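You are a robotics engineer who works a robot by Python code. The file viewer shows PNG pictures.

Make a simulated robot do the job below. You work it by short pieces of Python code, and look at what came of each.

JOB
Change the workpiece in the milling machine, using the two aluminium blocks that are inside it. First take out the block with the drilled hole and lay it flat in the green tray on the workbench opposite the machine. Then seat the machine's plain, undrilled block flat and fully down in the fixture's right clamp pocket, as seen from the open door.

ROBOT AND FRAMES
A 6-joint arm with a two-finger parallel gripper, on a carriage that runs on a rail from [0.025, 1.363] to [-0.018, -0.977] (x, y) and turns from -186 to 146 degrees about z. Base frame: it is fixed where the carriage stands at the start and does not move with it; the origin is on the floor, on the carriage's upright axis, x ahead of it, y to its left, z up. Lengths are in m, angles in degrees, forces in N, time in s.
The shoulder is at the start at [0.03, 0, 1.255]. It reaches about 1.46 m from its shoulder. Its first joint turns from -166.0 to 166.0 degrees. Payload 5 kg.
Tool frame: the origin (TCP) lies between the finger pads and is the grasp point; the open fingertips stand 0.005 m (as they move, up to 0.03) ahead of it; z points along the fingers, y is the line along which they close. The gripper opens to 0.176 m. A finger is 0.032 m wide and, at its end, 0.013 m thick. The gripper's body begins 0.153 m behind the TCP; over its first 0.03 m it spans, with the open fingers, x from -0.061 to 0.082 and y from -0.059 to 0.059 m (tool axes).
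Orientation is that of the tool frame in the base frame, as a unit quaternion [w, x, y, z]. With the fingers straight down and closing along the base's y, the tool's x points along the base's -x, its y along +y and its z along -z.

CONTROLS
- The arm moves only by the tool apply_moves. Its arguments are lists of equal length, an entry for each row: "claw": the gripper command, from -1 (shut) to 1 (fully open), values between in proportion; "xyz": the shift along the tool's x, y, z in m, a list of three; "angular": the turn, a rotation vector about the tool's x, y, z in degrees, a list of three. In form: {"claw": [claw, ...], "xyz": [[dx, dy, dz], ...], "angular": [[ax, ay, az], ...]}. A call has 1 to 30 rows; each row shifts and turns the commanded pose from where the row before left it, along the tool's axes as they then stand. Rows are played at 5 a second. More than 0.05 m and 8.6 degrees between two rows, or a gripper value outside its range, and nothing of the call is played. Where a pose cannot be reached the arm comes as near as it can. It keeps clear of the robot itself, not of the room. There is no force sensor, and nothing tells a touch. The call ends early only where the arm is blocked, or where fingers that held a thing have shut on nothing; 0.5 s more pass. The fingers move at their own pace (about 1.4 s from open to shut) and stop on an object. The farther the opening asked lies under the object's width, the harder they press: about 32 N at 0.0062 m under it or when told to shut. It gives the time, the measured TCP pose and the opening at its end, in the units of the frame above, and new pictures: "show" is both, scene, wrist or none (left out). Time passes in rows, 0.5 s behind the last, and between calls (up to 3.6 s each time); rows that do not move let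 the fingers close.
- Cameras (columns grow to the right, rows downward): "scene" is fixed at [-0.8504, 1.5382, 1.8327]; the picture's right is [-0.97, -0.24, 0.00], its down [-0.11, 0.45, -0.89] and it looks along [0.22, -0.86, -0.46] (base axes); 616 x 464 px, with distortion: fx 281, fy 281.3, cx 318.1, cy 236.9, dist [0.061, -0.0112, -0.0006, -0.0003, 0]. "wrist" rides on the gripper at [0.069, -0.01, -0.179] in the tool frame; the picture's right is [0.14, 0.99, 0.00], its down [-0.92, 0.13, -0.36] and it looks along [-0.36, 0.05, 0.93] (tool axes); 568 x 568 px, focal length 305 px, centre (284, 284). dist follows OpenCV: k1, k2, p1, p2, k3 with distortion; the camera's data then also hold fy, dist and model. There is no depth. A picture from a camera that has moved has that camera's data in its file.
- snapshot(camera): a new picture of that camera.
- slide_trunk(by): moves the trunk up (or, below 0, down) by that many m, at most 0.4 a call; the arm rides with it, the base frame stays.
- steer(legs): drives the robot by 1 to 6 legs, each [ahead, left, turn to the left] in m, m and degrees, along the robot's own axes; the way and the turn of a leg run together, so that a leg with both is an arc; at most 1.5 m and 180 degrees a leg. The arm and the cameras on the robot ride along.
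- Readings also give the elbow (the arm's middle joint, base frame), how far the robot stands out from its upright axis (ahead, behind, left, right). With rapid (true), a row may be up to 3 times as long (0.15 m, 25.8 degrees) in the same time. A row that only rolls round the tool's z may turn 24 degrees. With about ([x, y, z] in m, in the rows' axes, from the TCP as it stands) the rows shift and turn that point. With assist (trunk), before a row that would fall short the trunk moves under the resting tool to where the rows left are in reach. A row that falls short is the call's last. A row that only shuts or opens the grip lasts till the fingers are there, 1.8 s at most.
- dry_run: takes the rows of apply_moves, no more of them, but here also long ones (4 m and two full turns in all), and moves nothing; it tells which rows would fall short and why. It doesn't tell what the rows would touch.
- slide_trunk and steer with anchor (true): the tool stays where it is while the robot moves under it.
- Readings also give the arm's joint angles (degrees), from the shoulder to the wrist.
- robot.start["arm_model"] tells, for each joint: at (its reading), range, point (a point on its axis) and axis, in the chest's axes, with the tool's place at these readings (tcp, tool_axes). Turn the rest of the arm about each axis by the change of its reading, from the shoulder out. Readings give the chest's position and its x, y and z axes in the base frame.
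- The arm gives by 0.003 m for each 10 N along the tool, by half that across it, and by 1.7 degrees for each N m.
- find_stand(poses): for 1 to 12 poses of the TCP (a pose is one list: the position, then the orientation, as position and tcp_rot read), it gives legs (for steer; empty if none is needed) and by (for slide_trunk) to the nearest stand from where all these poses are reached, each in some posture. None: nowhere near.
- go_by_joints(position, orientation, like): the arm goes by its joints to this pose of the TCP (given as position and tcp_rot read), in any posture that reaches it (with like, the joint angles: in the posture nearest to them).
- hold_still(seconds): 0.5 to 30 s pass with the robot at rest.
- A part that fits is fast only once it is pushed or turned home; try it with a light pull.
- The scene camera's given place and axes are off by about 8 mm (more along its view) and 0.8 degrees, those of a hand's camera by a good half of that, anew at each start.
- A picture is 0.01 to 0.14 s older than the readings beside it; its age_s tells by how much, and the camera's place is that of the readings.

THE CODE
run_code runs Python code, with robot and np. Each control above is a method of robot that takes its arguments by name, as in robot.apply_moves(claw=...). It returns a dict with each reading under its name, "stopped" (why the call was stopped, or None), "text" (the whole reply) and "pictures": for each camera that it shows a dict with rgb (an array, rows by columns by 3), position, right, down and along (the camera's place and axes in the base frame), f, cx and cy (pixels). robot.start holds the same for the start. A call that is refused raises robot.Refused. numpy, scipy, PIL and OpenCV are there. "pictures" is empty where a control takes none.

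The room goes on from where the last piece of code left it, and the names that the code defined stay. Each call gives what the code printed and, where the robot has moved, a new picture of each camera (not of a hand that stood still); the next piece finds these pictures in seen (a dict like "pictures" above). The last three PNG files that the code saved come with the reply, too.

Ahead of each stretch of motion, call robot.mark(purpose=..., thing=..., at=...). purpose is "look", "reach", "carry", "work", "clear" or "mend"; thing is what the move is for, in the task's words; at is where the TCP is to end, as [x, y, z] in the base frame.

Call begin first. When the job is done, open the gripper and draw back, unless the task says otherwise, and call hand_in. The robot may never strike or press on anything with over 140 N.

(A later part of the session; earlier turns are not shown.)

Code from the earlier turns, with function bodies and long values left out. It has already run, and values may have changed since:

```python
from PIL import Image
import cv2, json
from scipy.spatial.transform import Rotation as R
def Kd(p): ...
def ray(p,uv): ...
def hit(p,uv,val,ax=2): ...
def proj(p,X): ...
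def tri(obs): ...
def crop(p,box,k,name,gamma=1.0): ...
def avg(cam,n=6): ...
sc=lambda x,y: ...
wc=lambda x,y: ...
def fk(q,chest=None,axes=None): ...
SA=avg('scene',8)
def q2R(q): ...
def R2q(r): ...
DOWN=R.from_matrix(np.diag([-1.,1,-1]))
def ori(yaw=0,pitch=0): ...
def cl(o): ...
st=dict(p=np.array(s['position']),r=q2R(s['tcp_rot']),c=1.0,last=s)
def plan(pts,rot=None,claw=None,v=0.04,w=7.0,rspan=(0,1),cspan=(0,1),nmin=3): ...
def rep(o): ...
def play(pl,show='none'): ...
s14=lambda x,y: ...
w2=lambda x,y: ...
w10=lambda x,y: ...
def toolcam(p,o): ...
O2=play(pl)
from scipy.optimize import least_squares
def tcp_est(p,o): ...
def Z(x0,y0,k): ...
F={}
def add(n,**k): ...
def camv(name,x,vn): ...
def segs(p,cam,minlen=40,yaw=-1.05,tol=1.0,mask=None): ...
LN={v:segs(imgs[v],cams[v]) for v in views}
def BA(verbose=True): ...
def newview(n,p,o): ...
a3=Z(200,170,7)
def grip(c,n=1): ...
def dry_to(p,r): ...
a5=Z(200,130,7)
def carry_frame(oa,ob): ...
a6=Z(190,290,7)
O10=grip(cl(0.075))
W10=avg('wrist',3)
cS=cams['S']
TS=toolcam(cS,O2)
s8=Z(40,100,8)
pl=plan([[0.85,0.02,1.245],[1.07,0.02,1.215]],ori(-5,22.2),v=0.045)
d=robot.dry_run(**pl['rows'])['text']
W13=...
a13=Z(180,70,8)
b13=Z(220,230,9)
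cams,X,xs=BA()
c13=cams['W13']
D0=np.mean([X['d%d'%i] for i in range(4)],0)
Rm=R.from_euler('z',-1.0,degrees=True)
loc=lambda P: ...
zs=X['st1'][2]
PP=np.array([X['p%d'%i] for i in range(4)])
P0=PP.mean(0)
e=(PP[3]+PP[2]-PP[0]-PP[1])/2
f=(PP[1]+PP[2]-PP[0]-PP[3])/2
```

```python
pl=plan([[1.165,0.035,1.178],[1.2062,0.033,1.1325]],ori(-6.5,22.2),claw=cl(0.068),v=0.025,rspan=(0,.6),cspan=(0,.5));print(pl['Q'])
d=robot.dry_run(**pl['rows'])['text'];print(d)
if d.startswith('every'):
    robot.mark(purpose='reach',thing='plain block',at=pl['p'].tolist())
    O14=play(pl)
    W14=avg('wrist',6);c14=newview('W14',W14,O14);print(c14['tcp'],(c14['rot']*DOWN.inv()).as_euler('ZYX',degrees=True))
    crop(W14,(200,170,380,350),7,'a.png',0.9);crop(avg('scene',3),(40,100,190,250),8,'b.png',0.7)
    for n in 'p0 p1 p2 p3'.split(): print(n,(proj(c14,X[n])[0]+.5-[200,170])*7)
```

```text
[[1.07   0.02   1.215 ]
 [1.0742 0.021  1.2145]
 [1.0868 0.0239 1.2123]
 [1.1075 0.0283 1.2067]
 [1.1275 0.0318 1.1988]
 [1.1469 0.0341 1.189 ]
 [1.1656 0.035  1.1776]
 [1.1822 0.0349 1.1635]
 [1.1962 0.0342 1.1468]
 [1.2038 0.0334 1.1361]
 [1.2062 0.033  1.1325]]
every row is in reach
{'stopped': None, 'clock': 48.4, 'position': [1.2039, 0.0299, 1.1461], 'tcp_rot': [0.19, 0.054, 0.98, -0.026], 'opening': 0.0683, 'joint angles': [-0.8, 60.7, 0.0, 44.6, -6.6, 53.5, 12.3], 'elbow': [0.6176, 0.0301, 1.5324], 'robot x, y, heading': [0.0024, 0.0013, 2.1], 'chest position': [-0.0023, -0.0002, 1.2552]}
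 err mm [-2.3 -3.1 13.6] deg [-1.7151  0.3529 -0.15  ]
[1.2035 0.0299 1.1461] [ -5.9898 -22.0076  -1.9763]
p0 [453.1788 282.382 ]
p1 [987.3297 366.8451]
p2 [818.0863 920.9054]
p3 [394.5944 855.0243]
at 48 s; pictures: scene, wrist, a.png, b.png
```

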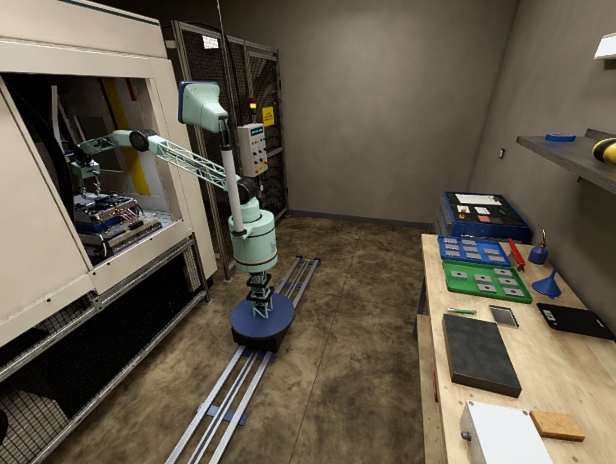

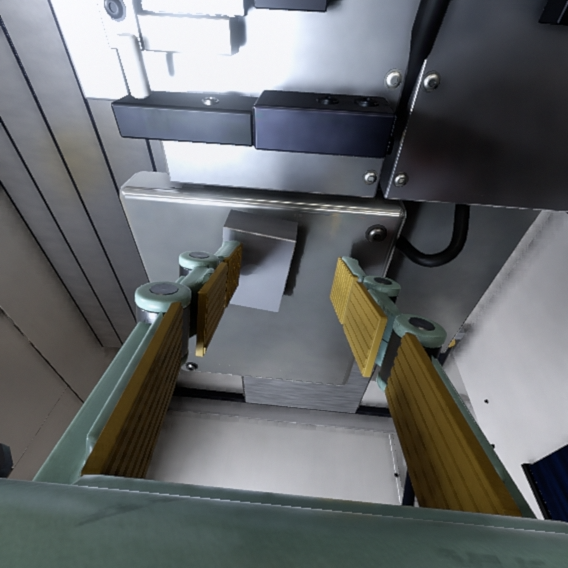

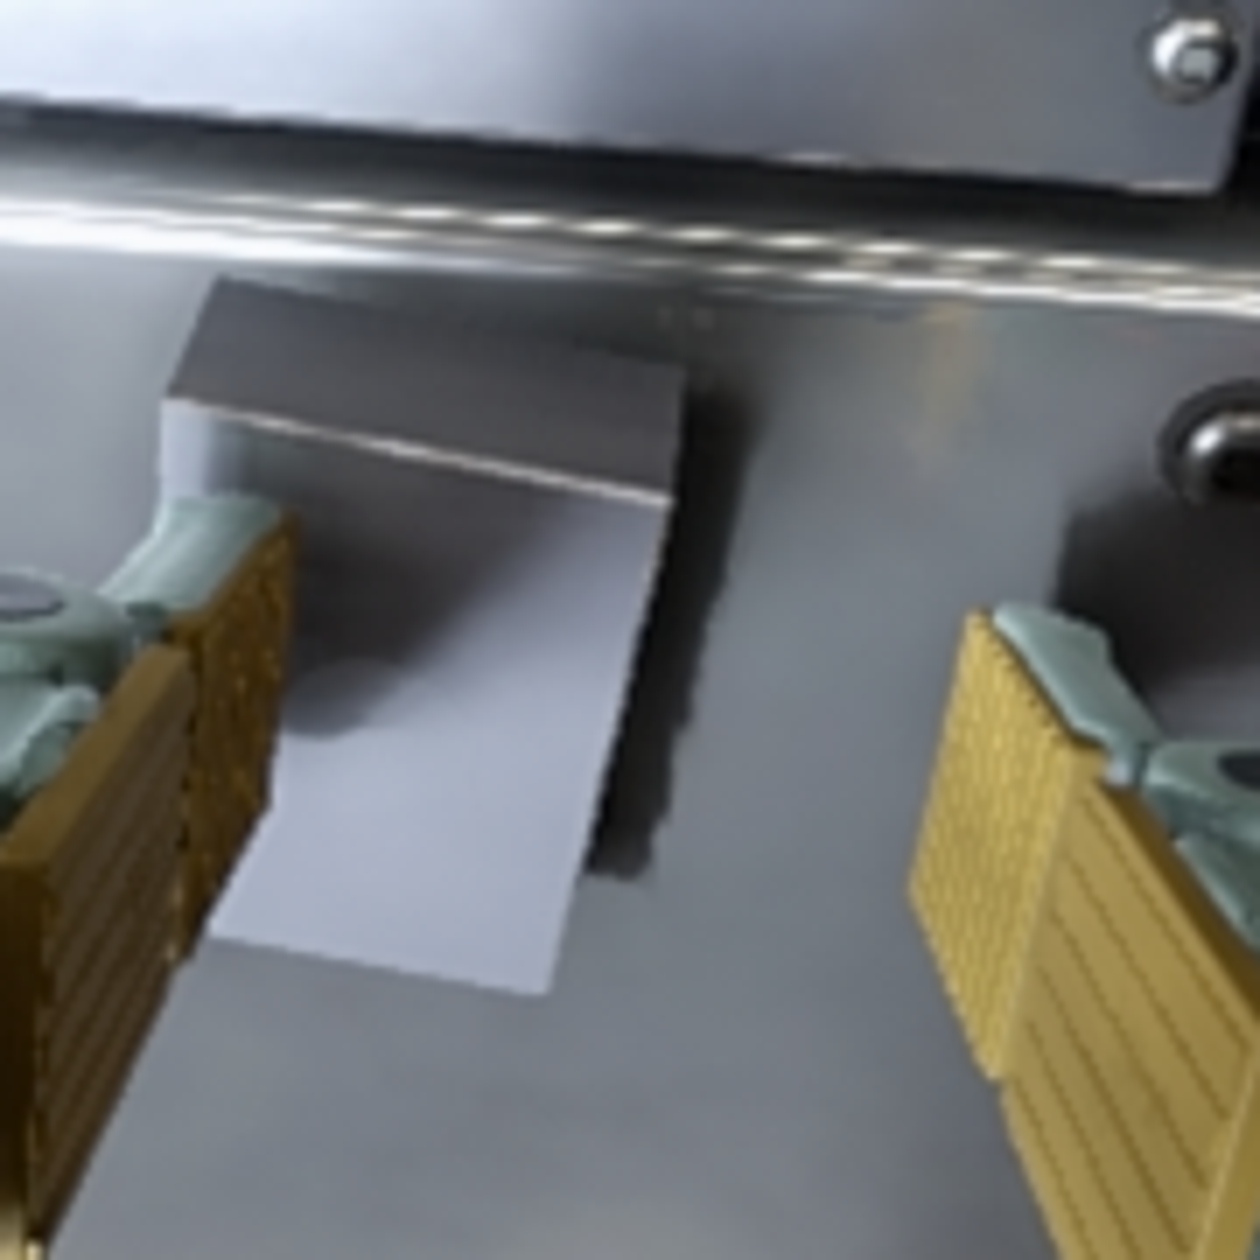

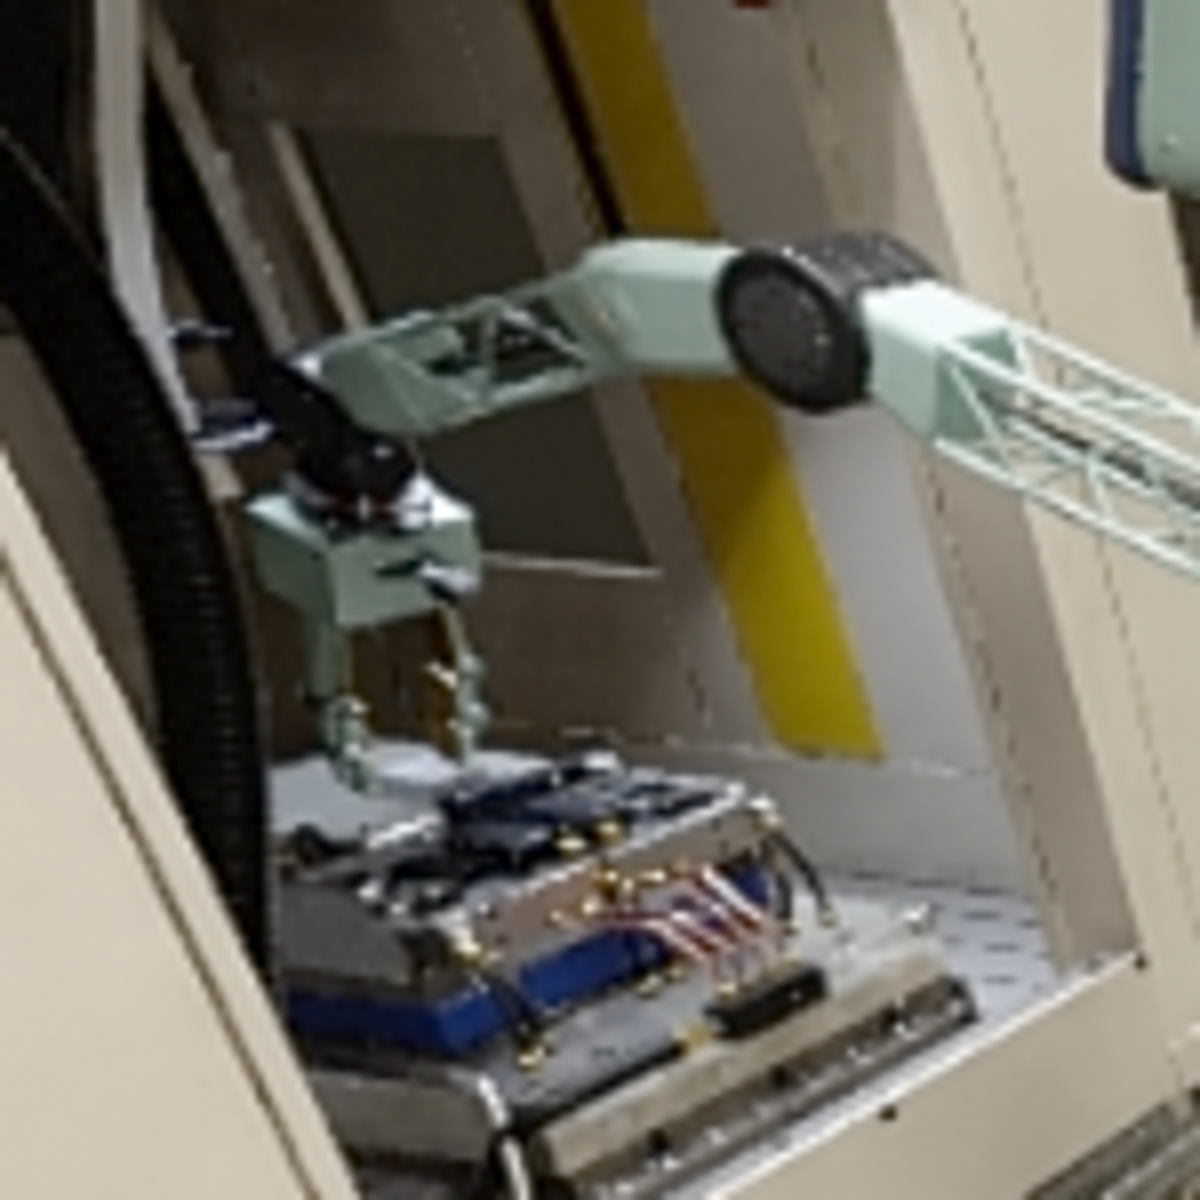

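```python
print(O14['text'])
im=np.array(Image.fromarray(W14['rgb']).resize((1136,1136),Image.BICUBIC))
for n in 'bk pin bb fs rs2 j2 bst1 p0 p1 p2 p3'.split():
    u=(proj(c14,X[n])[0]+.5)*2;cv2.circle(im,(int(u[0]),int(u[1])),4,(255,0,0),1);cv2.putText(im,n,(int(u[0])+5,int(u[1])),0,.5,(255,0,0),1)
Image.fromarray(im).save('a.png')
a14=Z(200,170,7)
for z in (1.1115,1.114):
    print([hit(c14,a14(*u),z) for u in [(164,400),(671,500),(548,994),(210,937)]])
S14=avg('scene',8)
crop(np.vstack([SA['rgb'][180:215,65:125],S14['rgb'][180:215,65:125]]),(0,0,60,70),16,'b.png',0.8)
```

```text
clock: 48.4
position: [1.2039, 0.0299, 1.1461]
tcp_rot: [0.19, 0.054, 0.98, -0.026]
opening: 0.0683
joint angles: [-0.8, 60.7, 0.0, 44.6, -6.6, 53.5, 12.3]
elbow: [0.6176, 0.0301, 1.5324]
joints allow a turn about the tool's z of: [160.0, -180.0]
trunk travel left (down, up): [-0.222, 0.128]
robot x, y, heading: [0.0024, 0.0013, 2.1]
stands out: [1.236, 0.247, 1.598, 1.212]
chest position: [-0.0023, -0.0002, 1.2552]
chest axes: [[0.9993, 0.0367, 0.0014], [-0.0367, 0.9993, 0.0001], [-0.0014, -0.0002, 1.0]]
[array([ 1.1858, -0.0176,  1.1115]), array([1.1936, 0.0325, 1.1115]), array([1.2684, 0.0208, 1.1115]), array([ 1.2628, -0.0209,  1.1115])]
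[array([ 1.1842, -0.0169,  1.114 ]), array([1.1919, 0.0325, 1.114 ]), array([1.2656, 0.021 , 1.114 ]), array([ 1.2601, -0.0201,  1.114 ])]
at 48 s; pictures: a.png, b.png
```

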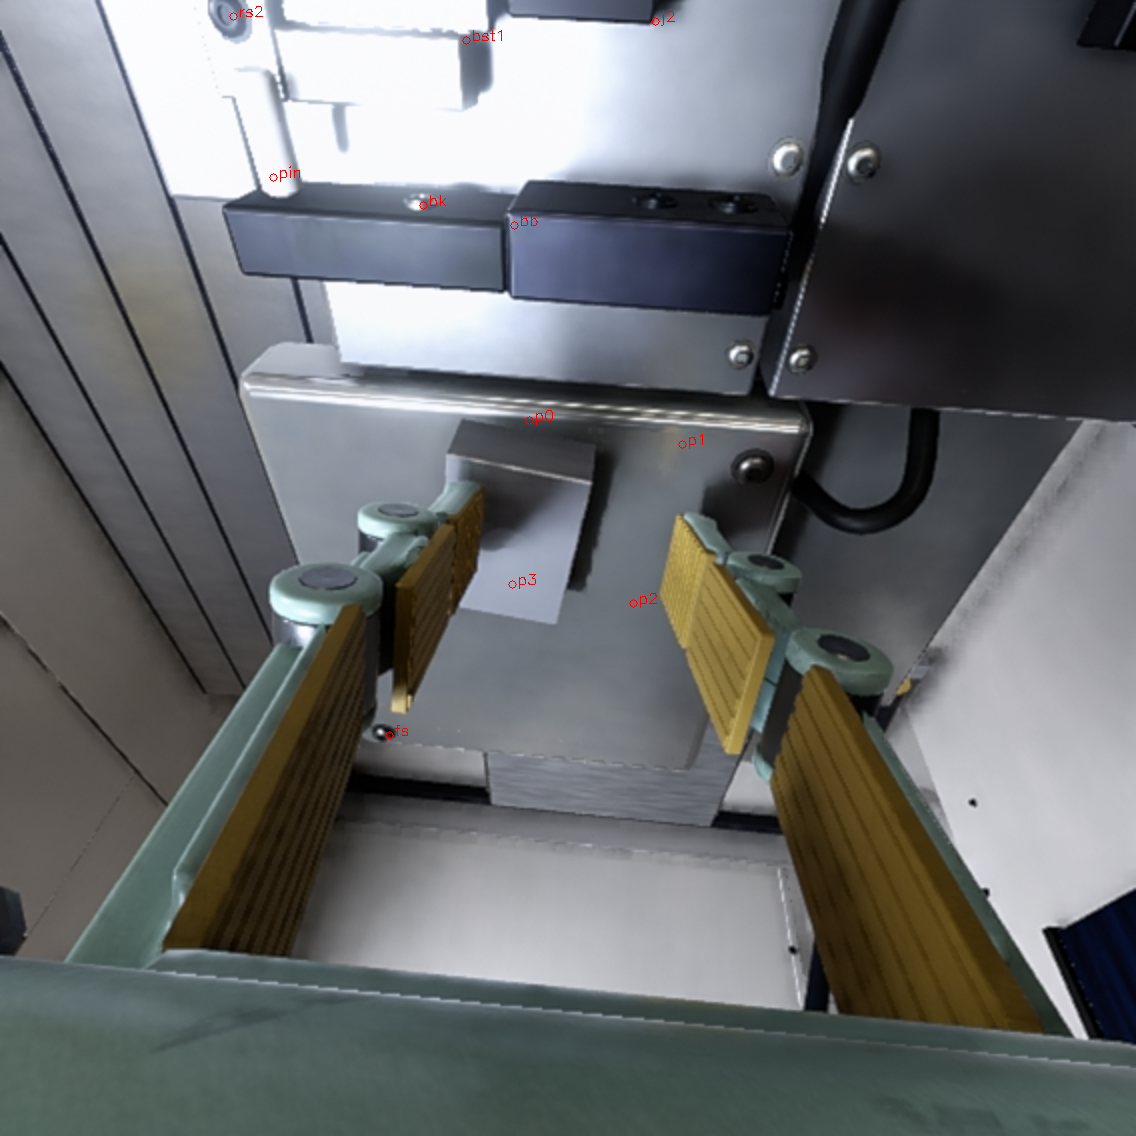

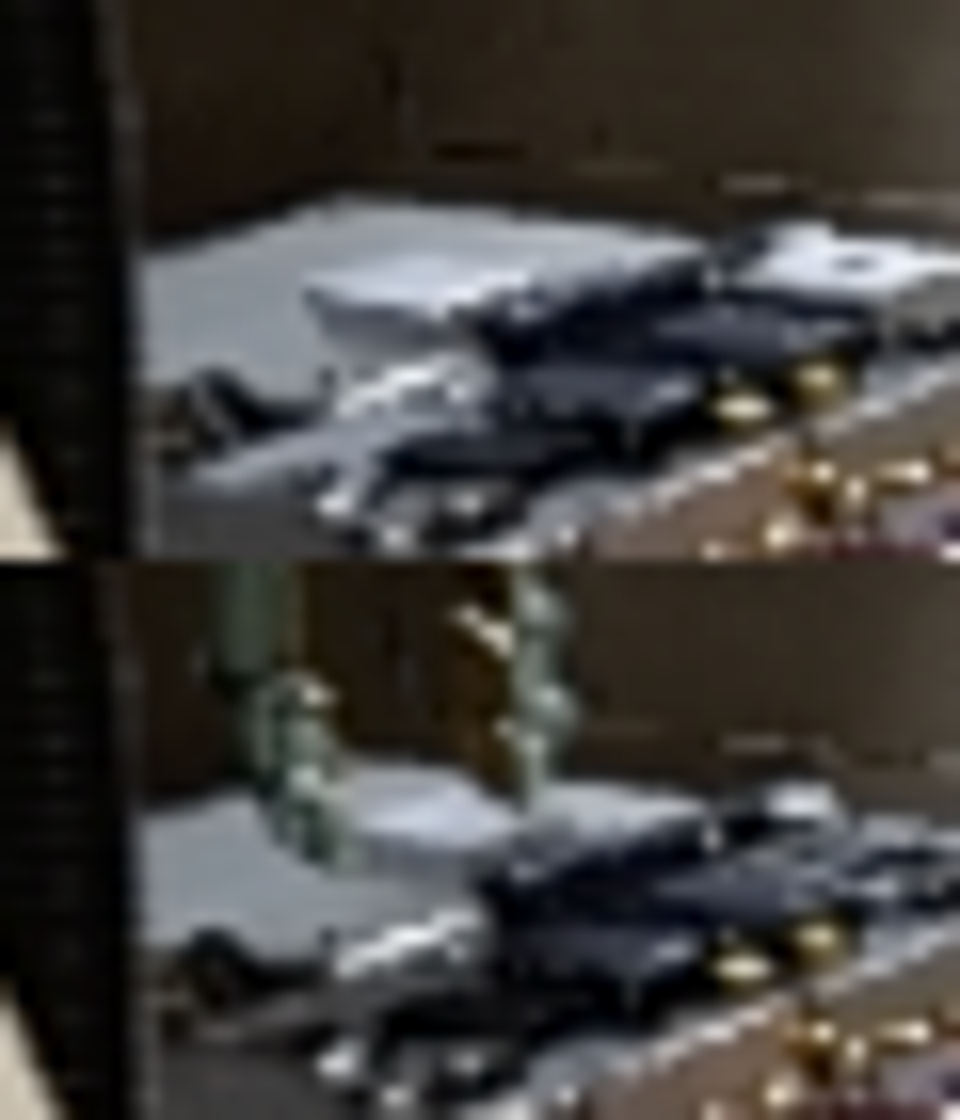

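```python
pl=plan([[1.2055,0.032,1.158],[1.207,0.021,1.169],[1.213,0.005,1.168]],ori(-8.9,22.2),claw=cl(0.08),v=0.015,rspan=(.45,1),cspan=(.5,1));print(pl['Q'])
d=robot.dry_run(**pl['rows'])['text'];print(d)
if d.startswith('every'):
    robot.mark(purpose='mend',thing='plain block',at=pl['p'].tolist())
    O15=play(pl)
    W15=avg('wrist',6);c15=newview('W15',W15,O15);print(c15['tcp'],(c15['rot']*DOWN.inv()).as_euler('ZYX',degrees=True))
    crop(W15,(200,170,380,350),7,'a.png',0.9)
```

```text
[[1.2062 0.033  1.1325]
 [1.206  0.033  1.1351]
 [1.2057 0.0329 1.1428]
 [1.2055 0.0322 1.1556]
 [1.2062 0.0263 1.1666]
 [1.2089 0.0144 1.1689]
 [1.2119 0.0073 1.1683]
 [1.213  0.005  1.168 ]]
every row is in reach
{'stopped': None, 'clock': 50.4, 'position': [1.2127, 0.0058, 1.1679], 'tcp_rot': [0.191, 0.076, 0.978, -0.015], 'opening': 0.0785, 'joint angles': [0.8, 61.0, 0.0, 41.0, -4.6, 56.3, 12.0], 'elbow': [0.6181, 0.0145, 1.5292], 'robot x, y, heading': [0.0024, 0.0013, 2.1], 'chest position': [-0.0001, -0.0002, 1.2555]}
 err mm [-0.3  0.8 -0.1] deg [-0.0024  0.099   0.0095]
[1.213  0.0057 1.1679] [ -8.8039 -22.0861  -0.0915]
at 50 s; pictures: scene, wrist, a.png
```

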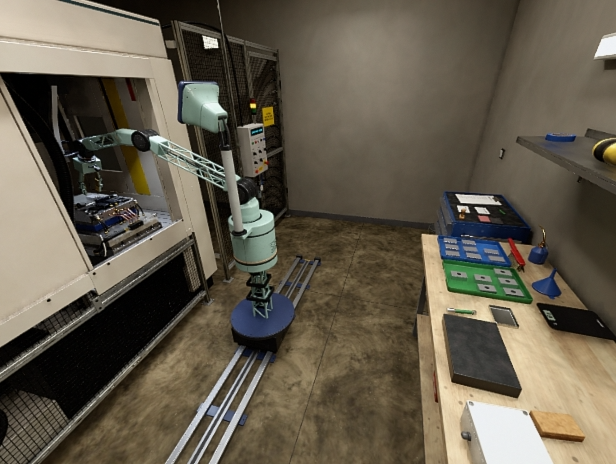

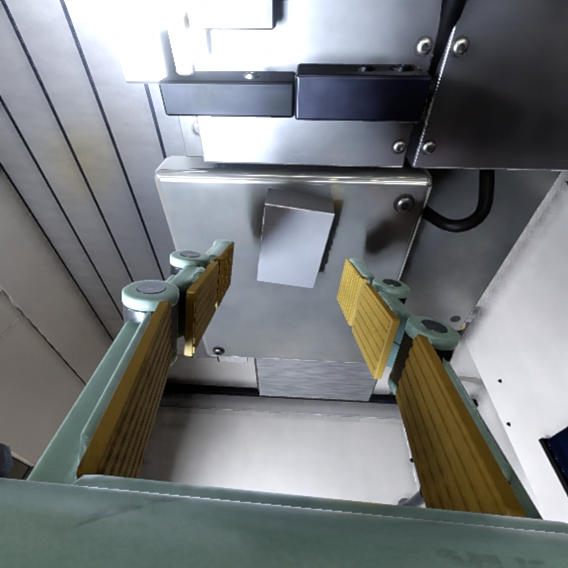

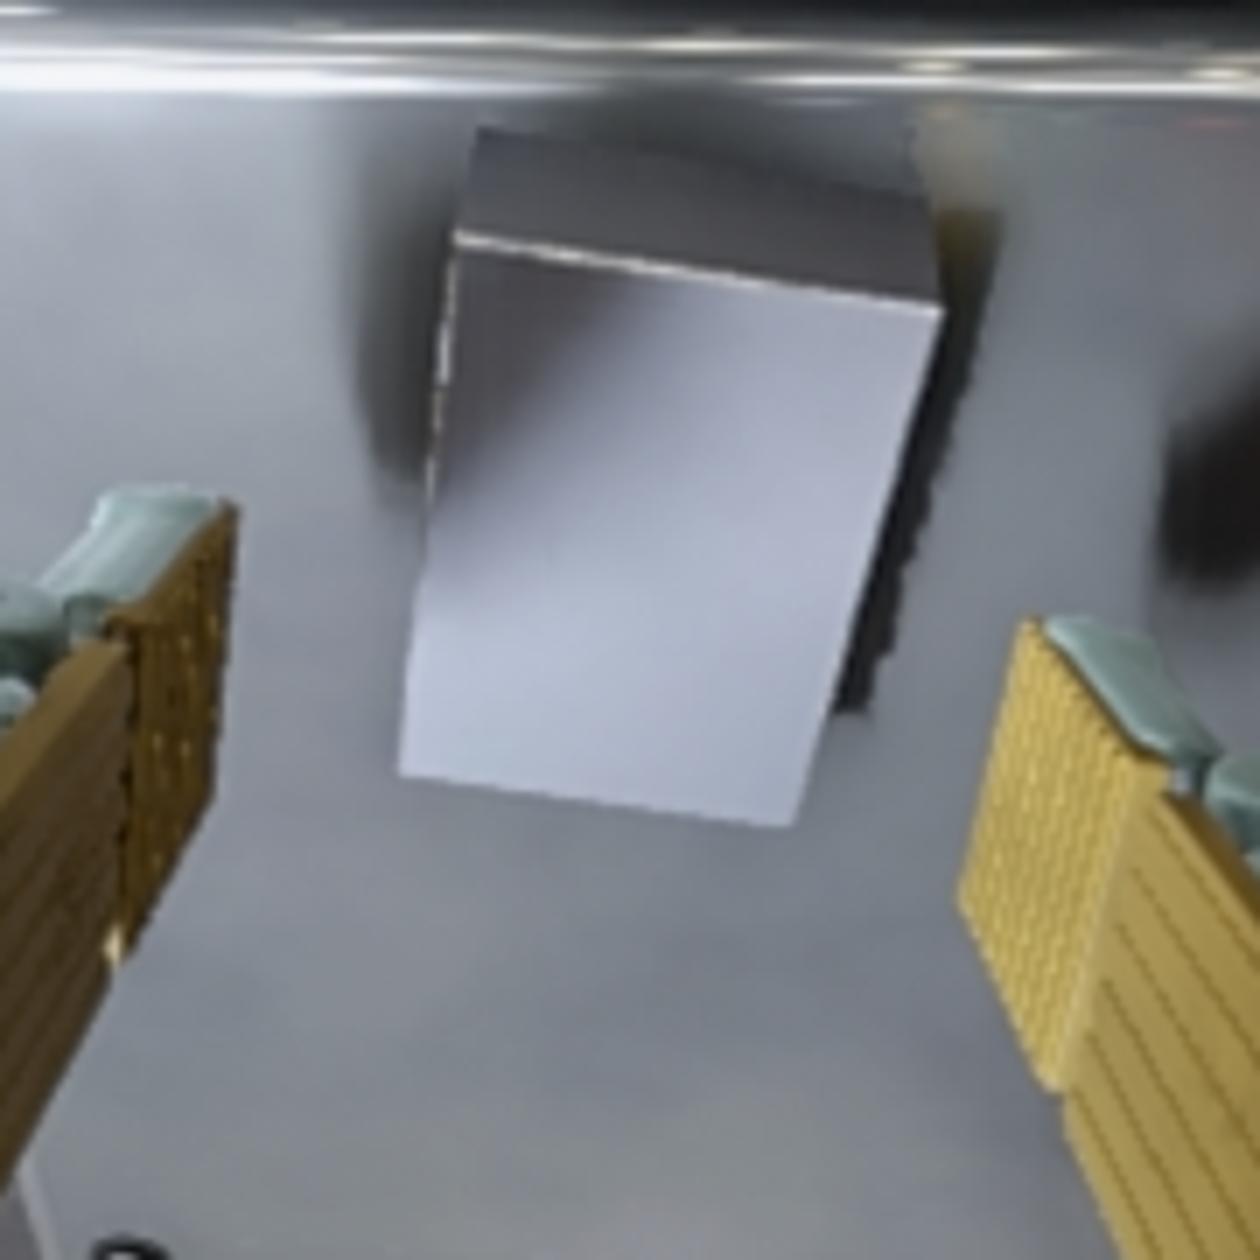

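```python
BL=np.array([[-1,-1,0],[-1,1,0],[1,1,0],[1,-1,0]])*[0.0757/2,0.0501/2,0]
def fitblock(c,uvs,x0,free=False):
    def r(x):
        Rb=R.from_euler('ZYX',[x[3],x[4],x[5]],degrees=True)
        return np.r_[(proj(c,Rb.apply(BL)+x[:3])-np.array(uvs)).ravel(),x[4:6]*(0.01 if free else 100)]
    so=least_squares(r,np.r_[x0,0,0],x_scale=[.001]*3+[1]*3);return so.x,np.abs(so.fun[:8]).max()
uv=[a14(*u) for u in [(455,236),(943,311),(793,828),(398,773)]]
xb,e=fitblock(c15,uv,[1.227,0,1.111,-9]);print(xb,e);print(fitblock(c15,uv,[1.227,0,1.111,-9],True))
for n in ('bk','fs','bb'): print(n,proj(c15,X[n]))
```

```text
[ 1.2274  0.0062  1.1124 -8.8732  0.      0.    ] 0.30162620728009415
(array([ 1.2265,  0.0062,  1.1137, -8.826 ,  0.9216,  0.0463]), np.float64(0.09056213205855101))
bk [[251.0226  76.821 ]]
fs [[219.8476 352.9412]]
bb [[297.838   82.4383]]
at 50 s; pictures: none, as the robot has not moved
```

```python
pl=plan([[1.2226,0.0064,1.1332]],ori(-8.9,22.2),claw=cl(0.074),v=0.015)
robot.mark(purpose='reach',thing='plain block',at=pl['p'].tolist())
O16=play(pl)
W16=avg('wrist',4);c16=newview('W16',W16,O16);print(c16['tcp'],(c16['rot']*DOWN.inv()).as_euler('ZYX',degrees=True))
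crop(W16,(200,170,380,350),7,'a.png',0.9)
```

```text
{'stopped': None, 'clock': 51.7, 'position': [1.2231, 0.0056, 1.1324], 'tcp_rot': [0.191, 0.076, 0.978, -0.016], 'opening': 0.0743, 'joint angles': [0.8, 63.5, 0.0, 39.5, -4.7, 55.3, 12.2], 'elbow': [0.6306, 0.0172, 1.4993], 'robot x, y, heading': [0.0024, 0.0013, 2.1], 'chest position': [-0.0001, -0.0002, 1.2555]}
 err mm [ 0.5 -0.8 -0.8] deg [-0.1145  0.1078 -0.0125]
[1.2237 0.0061 1.1332] [ -8.8724 -22.052   -0.1055]
at 52 s; pictures: scene, wrist, a.png
```

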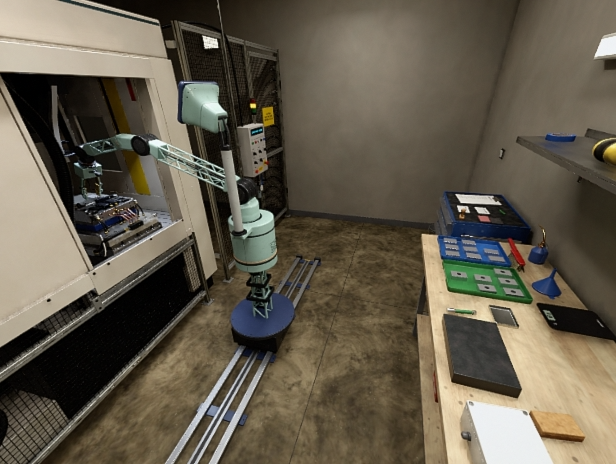

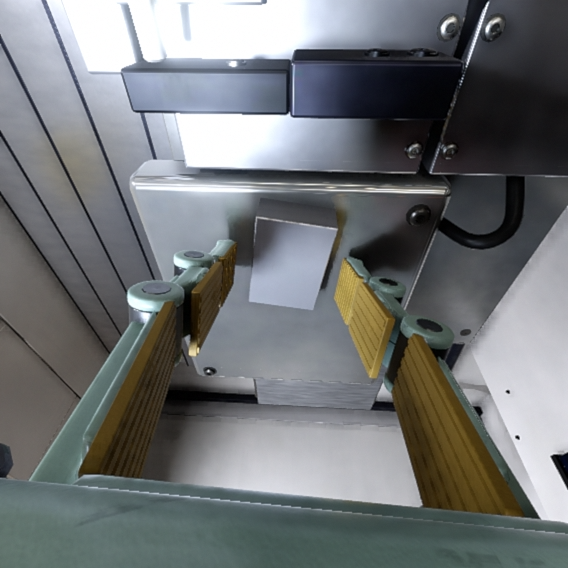

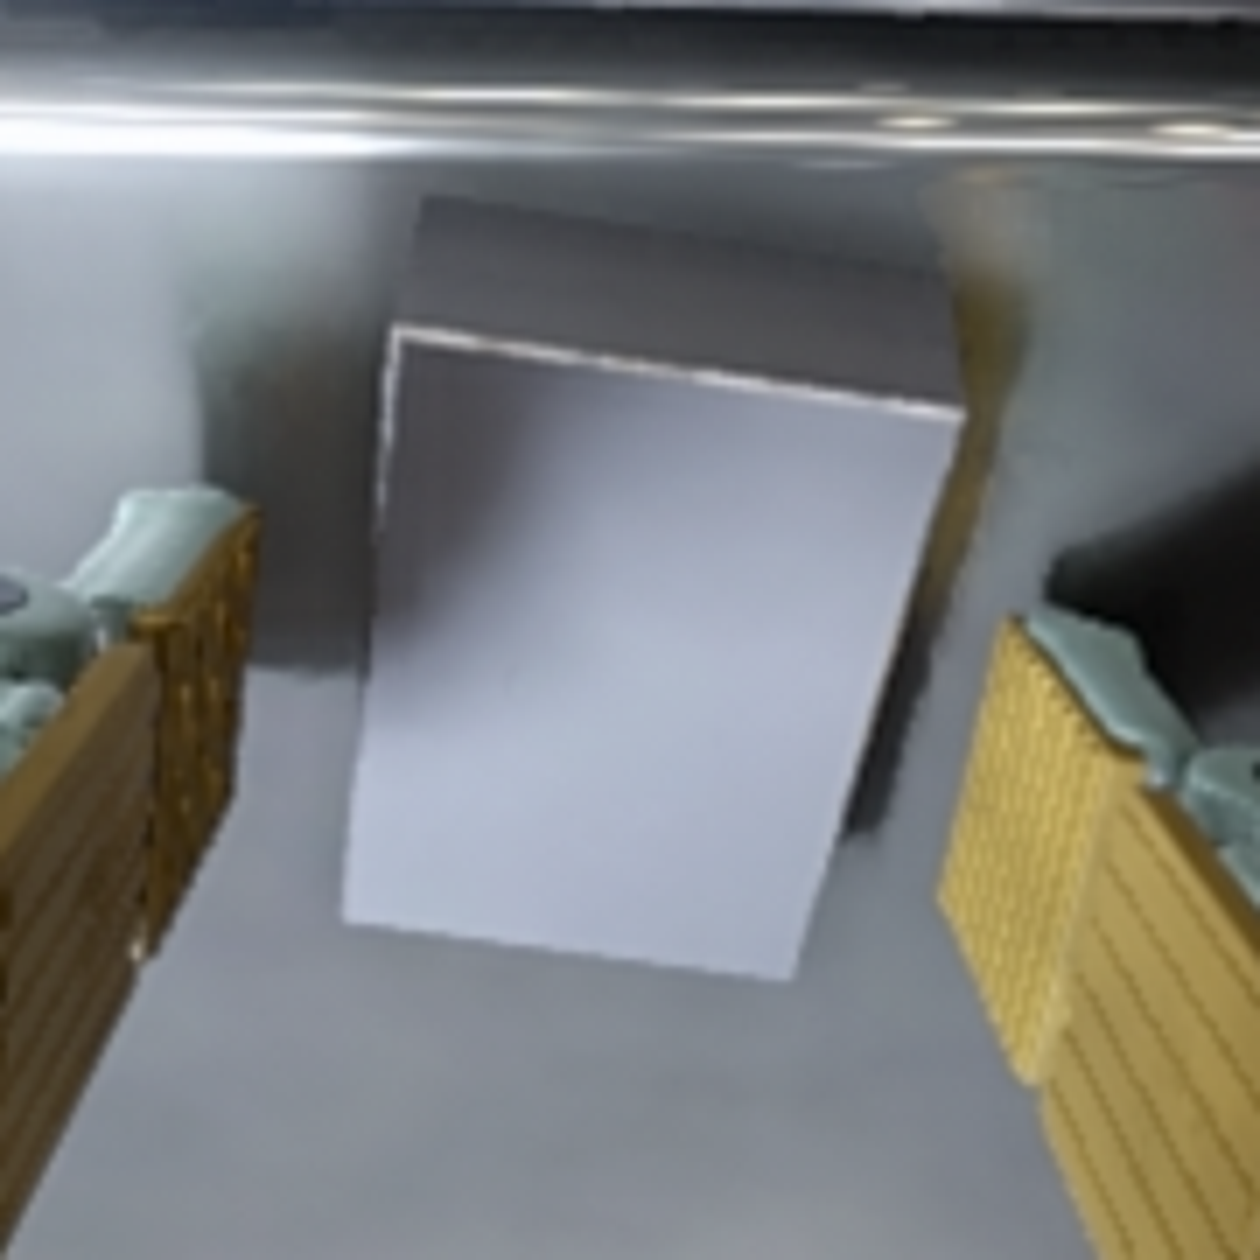

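```python
O17=grip(cl(0.038))
W17=avg('wrist',3);crop(W17,(200,170,380,350),7,'b.png',0.9)
if 0.047<O17['opening']<0.053:
    pl=plan([[1.218,0.0062,1.165],[1.175,0.002,1.194],[1.07,-0.016,1.194],[1.0343,-0.0197,1.172]],ori(-1.0,22.2),v=0.025,rspan=(.2,.85));print(pl['Q'])
    d=robot.dry_run(**pl['rows'])['text'];print(d)
    if d.startswith('every'):
        robot.mark(purpose='carry',thing='plain block',at=pl['p'].tolist())
        O18=play(pl)
        W18=avg('wrist',6);c18=newview('W18',W18,O18);print(c18['tcp'],(c18['rot']*DOWN.inv()).as_euler('ZYX',degrees=True))
        crop(W18,(200,135,380,315),7,'a.png',0.9)
        for n in 'rs0 rs1 js0 bs ss r0 r1 st1 st2 o0 o1 j0'.split(): print(n,(proj(c18,X[n])[0]+.5-[200,135])*7)
```

```text
{'stopped': None, 'clock': 52.4, 'position': [1.2228, 0.0055, 1.1323], 'tcp_rot': [0.191, 0.076, 0.978, -0.016], 'opening': 0.0498, 'joint angles': [0.8, 63.5, 0.0, 39.6, -4.8, 55.2, 12.2], 'elbow': [0.6306, 0.0172, 1.4993], 'robot x, y, heading': [0.0024, 0.0013, 2.1], 'chest position': [-0.0002, -0.0002, 1.2555]}
[[ 1.2226  0.0064  1.1332]
 [ 1.2225  0.0064  1.1381]
 [ 1.2209  0.0063  1.1528]
 [ 1.2116  0.0057  1.175 ]
 [ 1.1919  0.0038  1.1894]
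 [ 1.1682  0.0011  1.194 ]
 [ 1.1439 -0.0029  1.194 ]
 [ 1.1198 -0.0075  1.194 ]
 [ 1.0956 -0.012   1.194 ]
 [ 1.0713 -0.0158  1.194 ]
 [ 1.0493 -0.0183  1.1847]
 [ 1.038  -0.0194  1.1752]
 [ 1.0343 -0.0197  1.172 ]]
every row is in reach
{'stopped': None, 'clock': 55.3, 'position': [1.0359, -0.0206, 1.1719], 'tcp_rot': [0.191, 0.009, 0.982, -0.004], 'opening': 0.0498, 'joint angles': [3.3, 41.8, 0.0, 82.5, -0.3, 33.6, 0.1], 'elbow': [0.4996, -0.0087, 1.7111], 'robot x, y, heading': [0.0024, 0.0013, 2.1], 'chest position': [-0.0, -0.0002, 1.2555]}
 err mm [ 1.6 -0.9 -0.1] deg [-0.2495  0.1888 -0.0998]
[ 1.0354 -0.0202  1.1721] [ -0.9921 -22.0415  -0.2693]
rs0 [346.7184 288.1234]
rs1 [328.0874 607.9605]
js0 [1068.8622  579.3341]
bs [1082.0399  188.435 ]
ss [692.9024 258.789 ]
r0 [267.0544 131.0242]
r1 [444.3951 150.6042]
st1 [896.3754 216.7683]
st2 [869.6659 346.253 ]
o0 [-22.9006 156.9511]
o1 [234.1345 192.4598]
j0 [972.6218 406.0017]
at 55 s; pictures: scene, wrist, b.png, a.png
```

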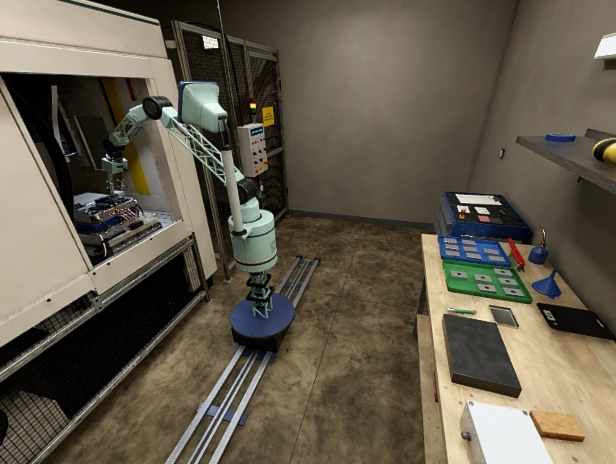

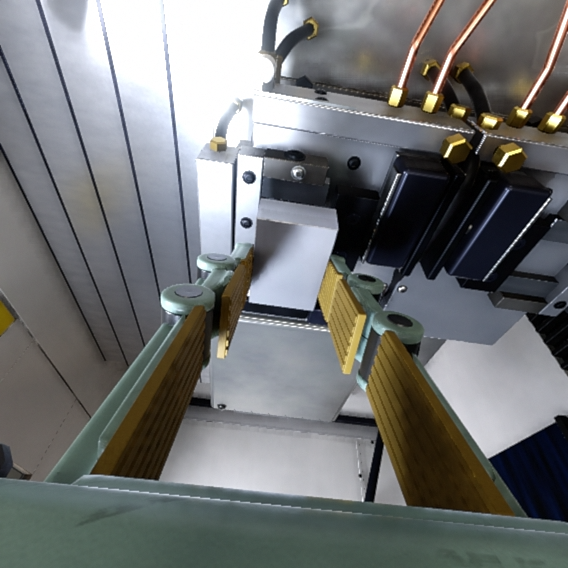

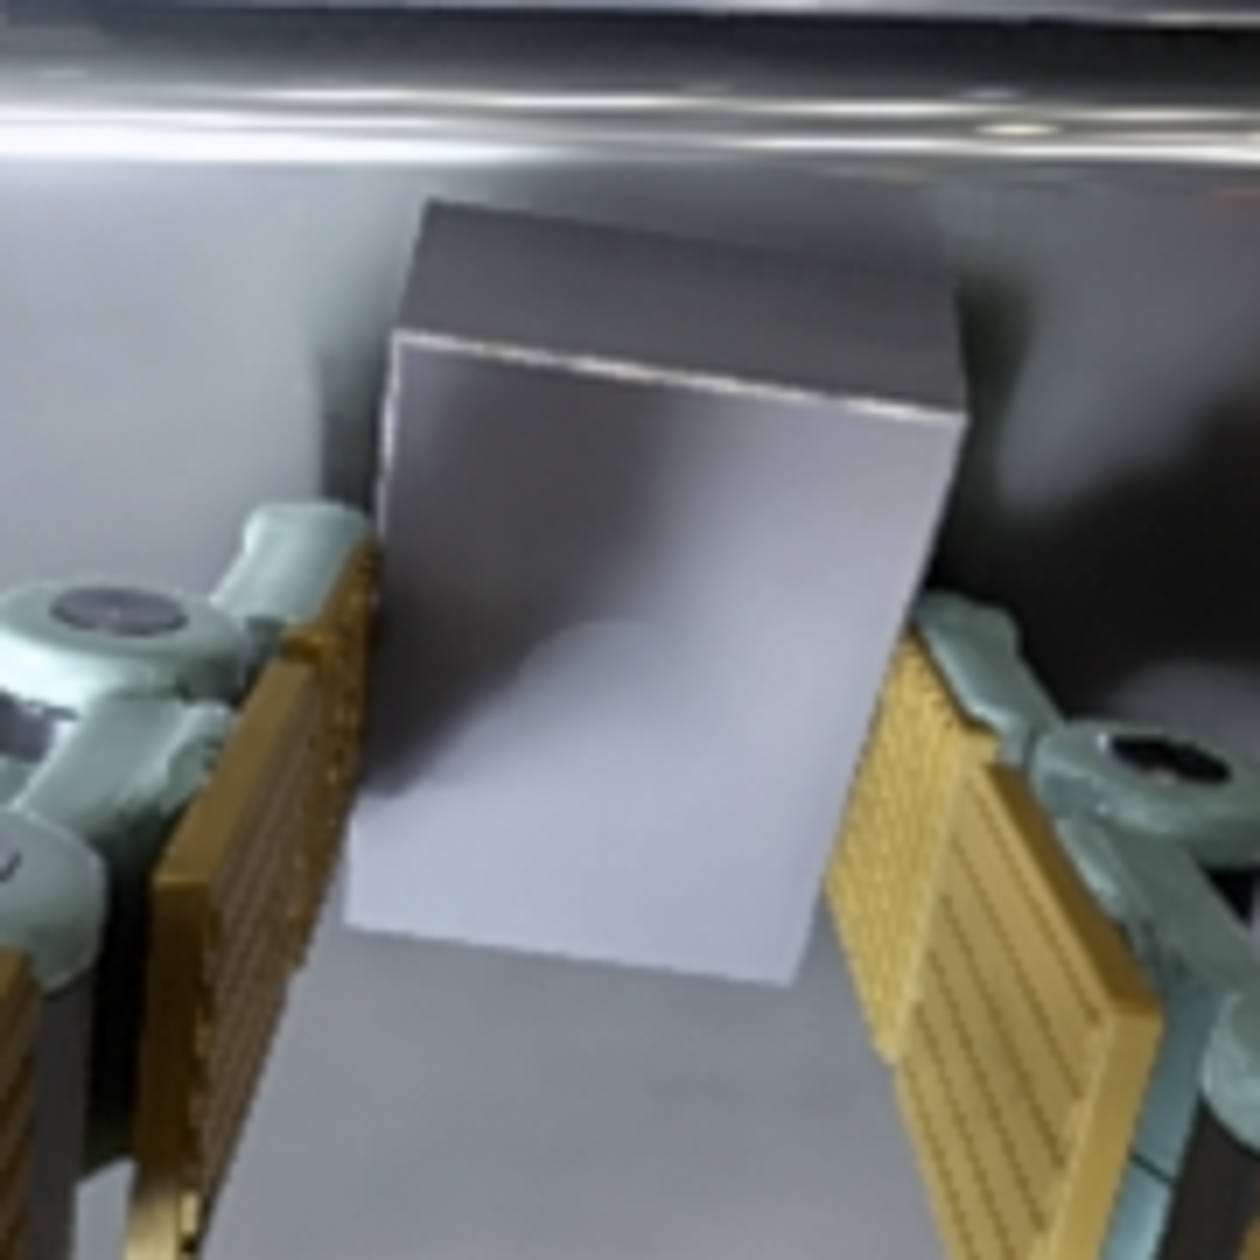

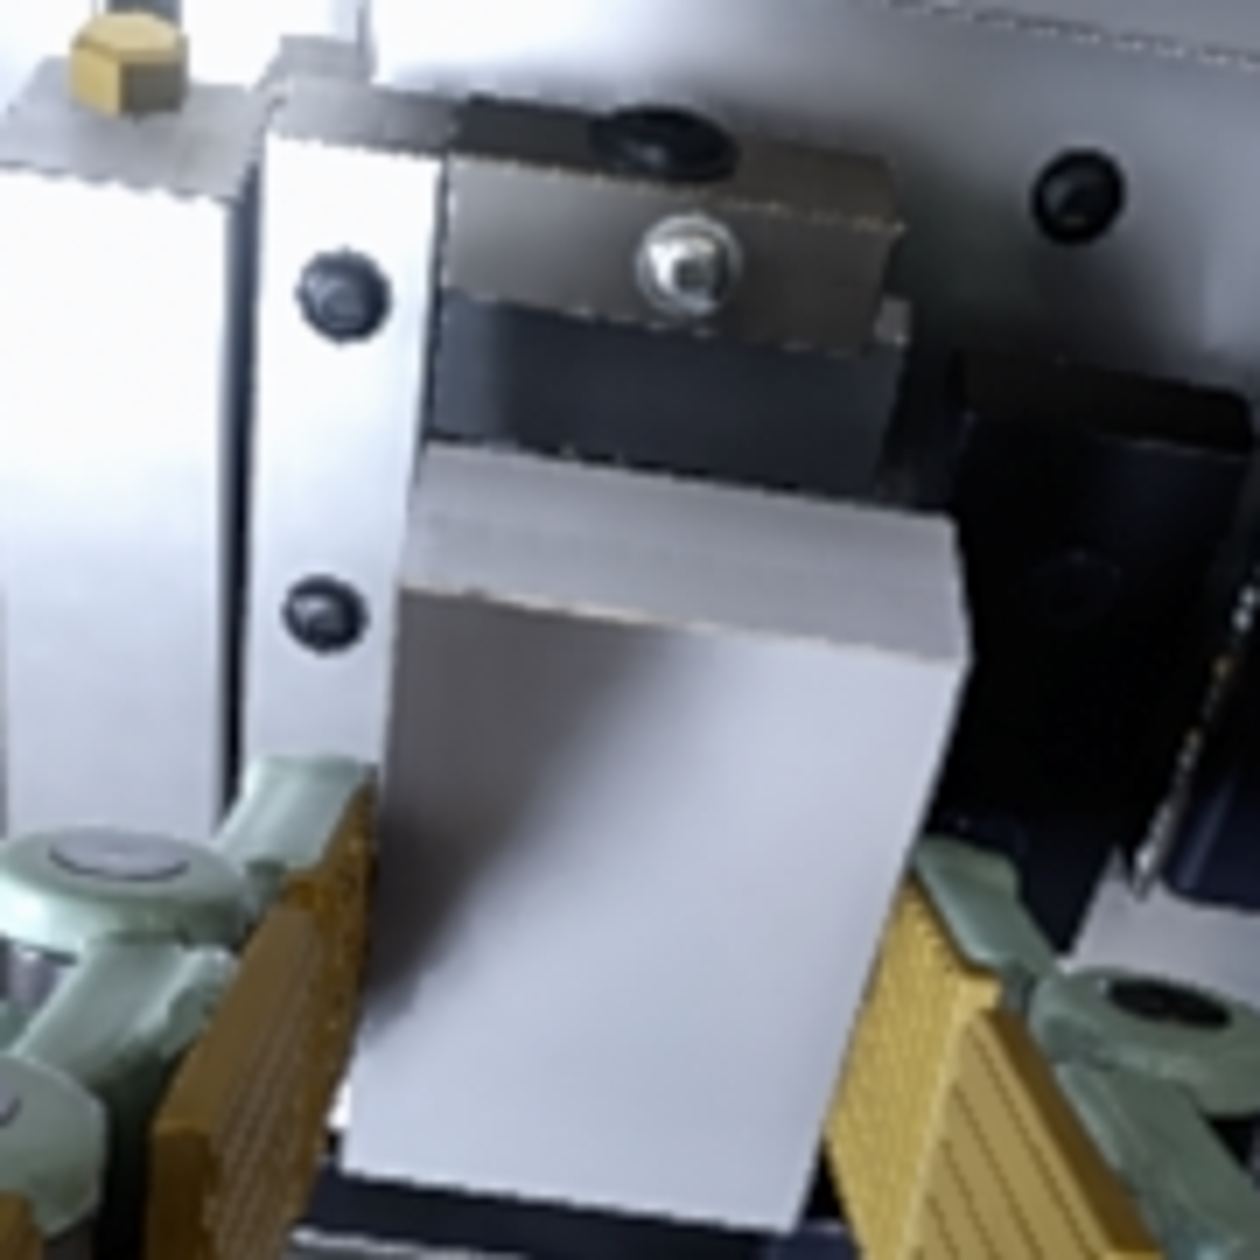

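```python
a18=Z(200,135,7)
def refine(c,obs):
    P=np.array([X[n] for n in obs]);U=np.array(list(obs.values()))
    def mk(x):
        q=dict(c);r=R.from_rotvec(x[3:]);q['position']=c['tcp']+x[:3]+r.apply(c['position']-c['tcp']);q['tcp']=c['tcp']+x[:3];q['rot']=r*c['rot']
        for k in ('right','down','along'): q[k]=r.apply(c[k])
        return q
    so=least_squares(lambda x:np.r_[((proj(mk(x),P)-U)/.3).ravel(),x[:3]/.001,x[3:]/np.radians(.12)],np.zeros(6),x_scale=.001)
    print('refine',so.x[:3]*1000,np.degrees(so.x[3:]),np.abs(so.fun[:-6]).max()*.3);return mk(so.x)
c18r=refine(c18,{n:a18(*u) for n,u in dict(rs0=(344,296),rs1=(325,614),bs=(1078,196),ss=(688,263),r0=(267,138),r1=(441,158),st1=(897,225),st2=(868,355),o1=(229,203)).items()})
uv=[a18(*u) for u in [(398,580),(970,663),(793,1231),(344,1168)]]
xb,e=fitblock(c18r,uv,[1.038,-0.02,1.15,-1]);print(xb,e,loc(xb[:3]));print(fitblock(c18r,uv,[1.038,-0.02,1.15,-1],True))
print('by grasp height',loc([hit(c18r,u,c18r['tcp'][2]-0.0212) for u in uv]))
```

```text
refine [-0.5141  0.1239 -0.5824] [0.041  0.0447 0.0086] 0.480338158190591
[ 1.0395 -0.02    1.1514 -1.1304  0.     -0.    ] 0.4310135201863261 [ 1.1891  0.3889 32.5217]
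(array([ 1.0389, -0.02  ,  1.1521, -1.1529,  0.5853, -0.253 ]), np.float64(0.22758366187704837))
by grasp height [[-35.7236 -24.7414  31.4261]
 [-36.0225  25.9343  31.4261]
 [ 40.1639  25.7031  31.4261]
 [ 39.8273 -25.0637  31.4261]]
at 55 s; pictures: none, as the robot has not moved
```

```python
pl=plan([[1.0324,-0.0193,1.160],[1.0324,-0.0193,1.1375]],ori(-0.9,22.2),v=0.006,rspan=(0,.4));print(pl['Q'])
robot.mark(purpose='carry',thing='plain block',at=pl['p'].tolist())
O19=play(pl)
W19=avg('wrist',6);c19=newview('W19',W19,O19);print(c19['tcp'],(c19['rot']*DOWN.inv()).as_euler('ZYX',degrees=True))
crop(W19,(200,170,380,350),7,'a.png',0.9)
for n in 'd0 d1 d2 d3 rs0 bs ss r0 r1 st1 bk'.split(): print(n,(proj(c19,X[n])[0]+.5-[200,170])*7)
```

```text
[[ 1.0343 -0.0197  1.172 ]
 [ 1.0341 -0.0197  1.171 ]
 [ 1.0334 -0.0195  1.1679]
 [ 1.0325 -0.0193  1.1627]
 [ 1.0324 -0.0193  1.1575]
 [ 1.0324 -0.0193  1.1522]
 [ 1.0324 -0.0193  1.147 ]
 [ 1.0324 -0.0193  1.1417]
 [ 1.0324 -0.0193  1.1386]
 [ 1.0324 -0.0193  1.1375]]
{'stopped': None, 'clock': 57.3, 'position': [1.0334, -0.0186, 1.1407], 'tcp_rot': [0.194, 0.009, 0.981, -0.003], 'opening': 0.0498, 'joint angles': [3.3, 43.0, 0.0, 84.5, 0.0, 30.1, -0.1], 'elbow': [0.5047, -0.0098, 1.6973], 'robot x, y, heading': [0.0024, 0.0013, 2.1], 'chest position': [-0.0003, -0.0002, 1.2555]}
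 err mm [1.  0.7 3.2] deg [-0.1401 -0.1716 -0.1782]
[ 1.0336 -0.0191  1.1412] [ -1.0007 -22.396   -0.1137]
d0 [384.4055 319.3556]
d1 [949.8959 401.7254]
d2 [780.4937 968.4278]
d3 [338.0034 907.4157]
rs0 [285.7451 202.3513]
bs [1101.4804   85.784 ]
ss [669.731  173.8636]
r0 [192.9116  37.1355]
r1 [391.3065  58.7628]
st1 [896.2314 129.2332]
bk [ 567.8125 1052.5622]
at 57 s; pictures: scene, wrist, a.png
```

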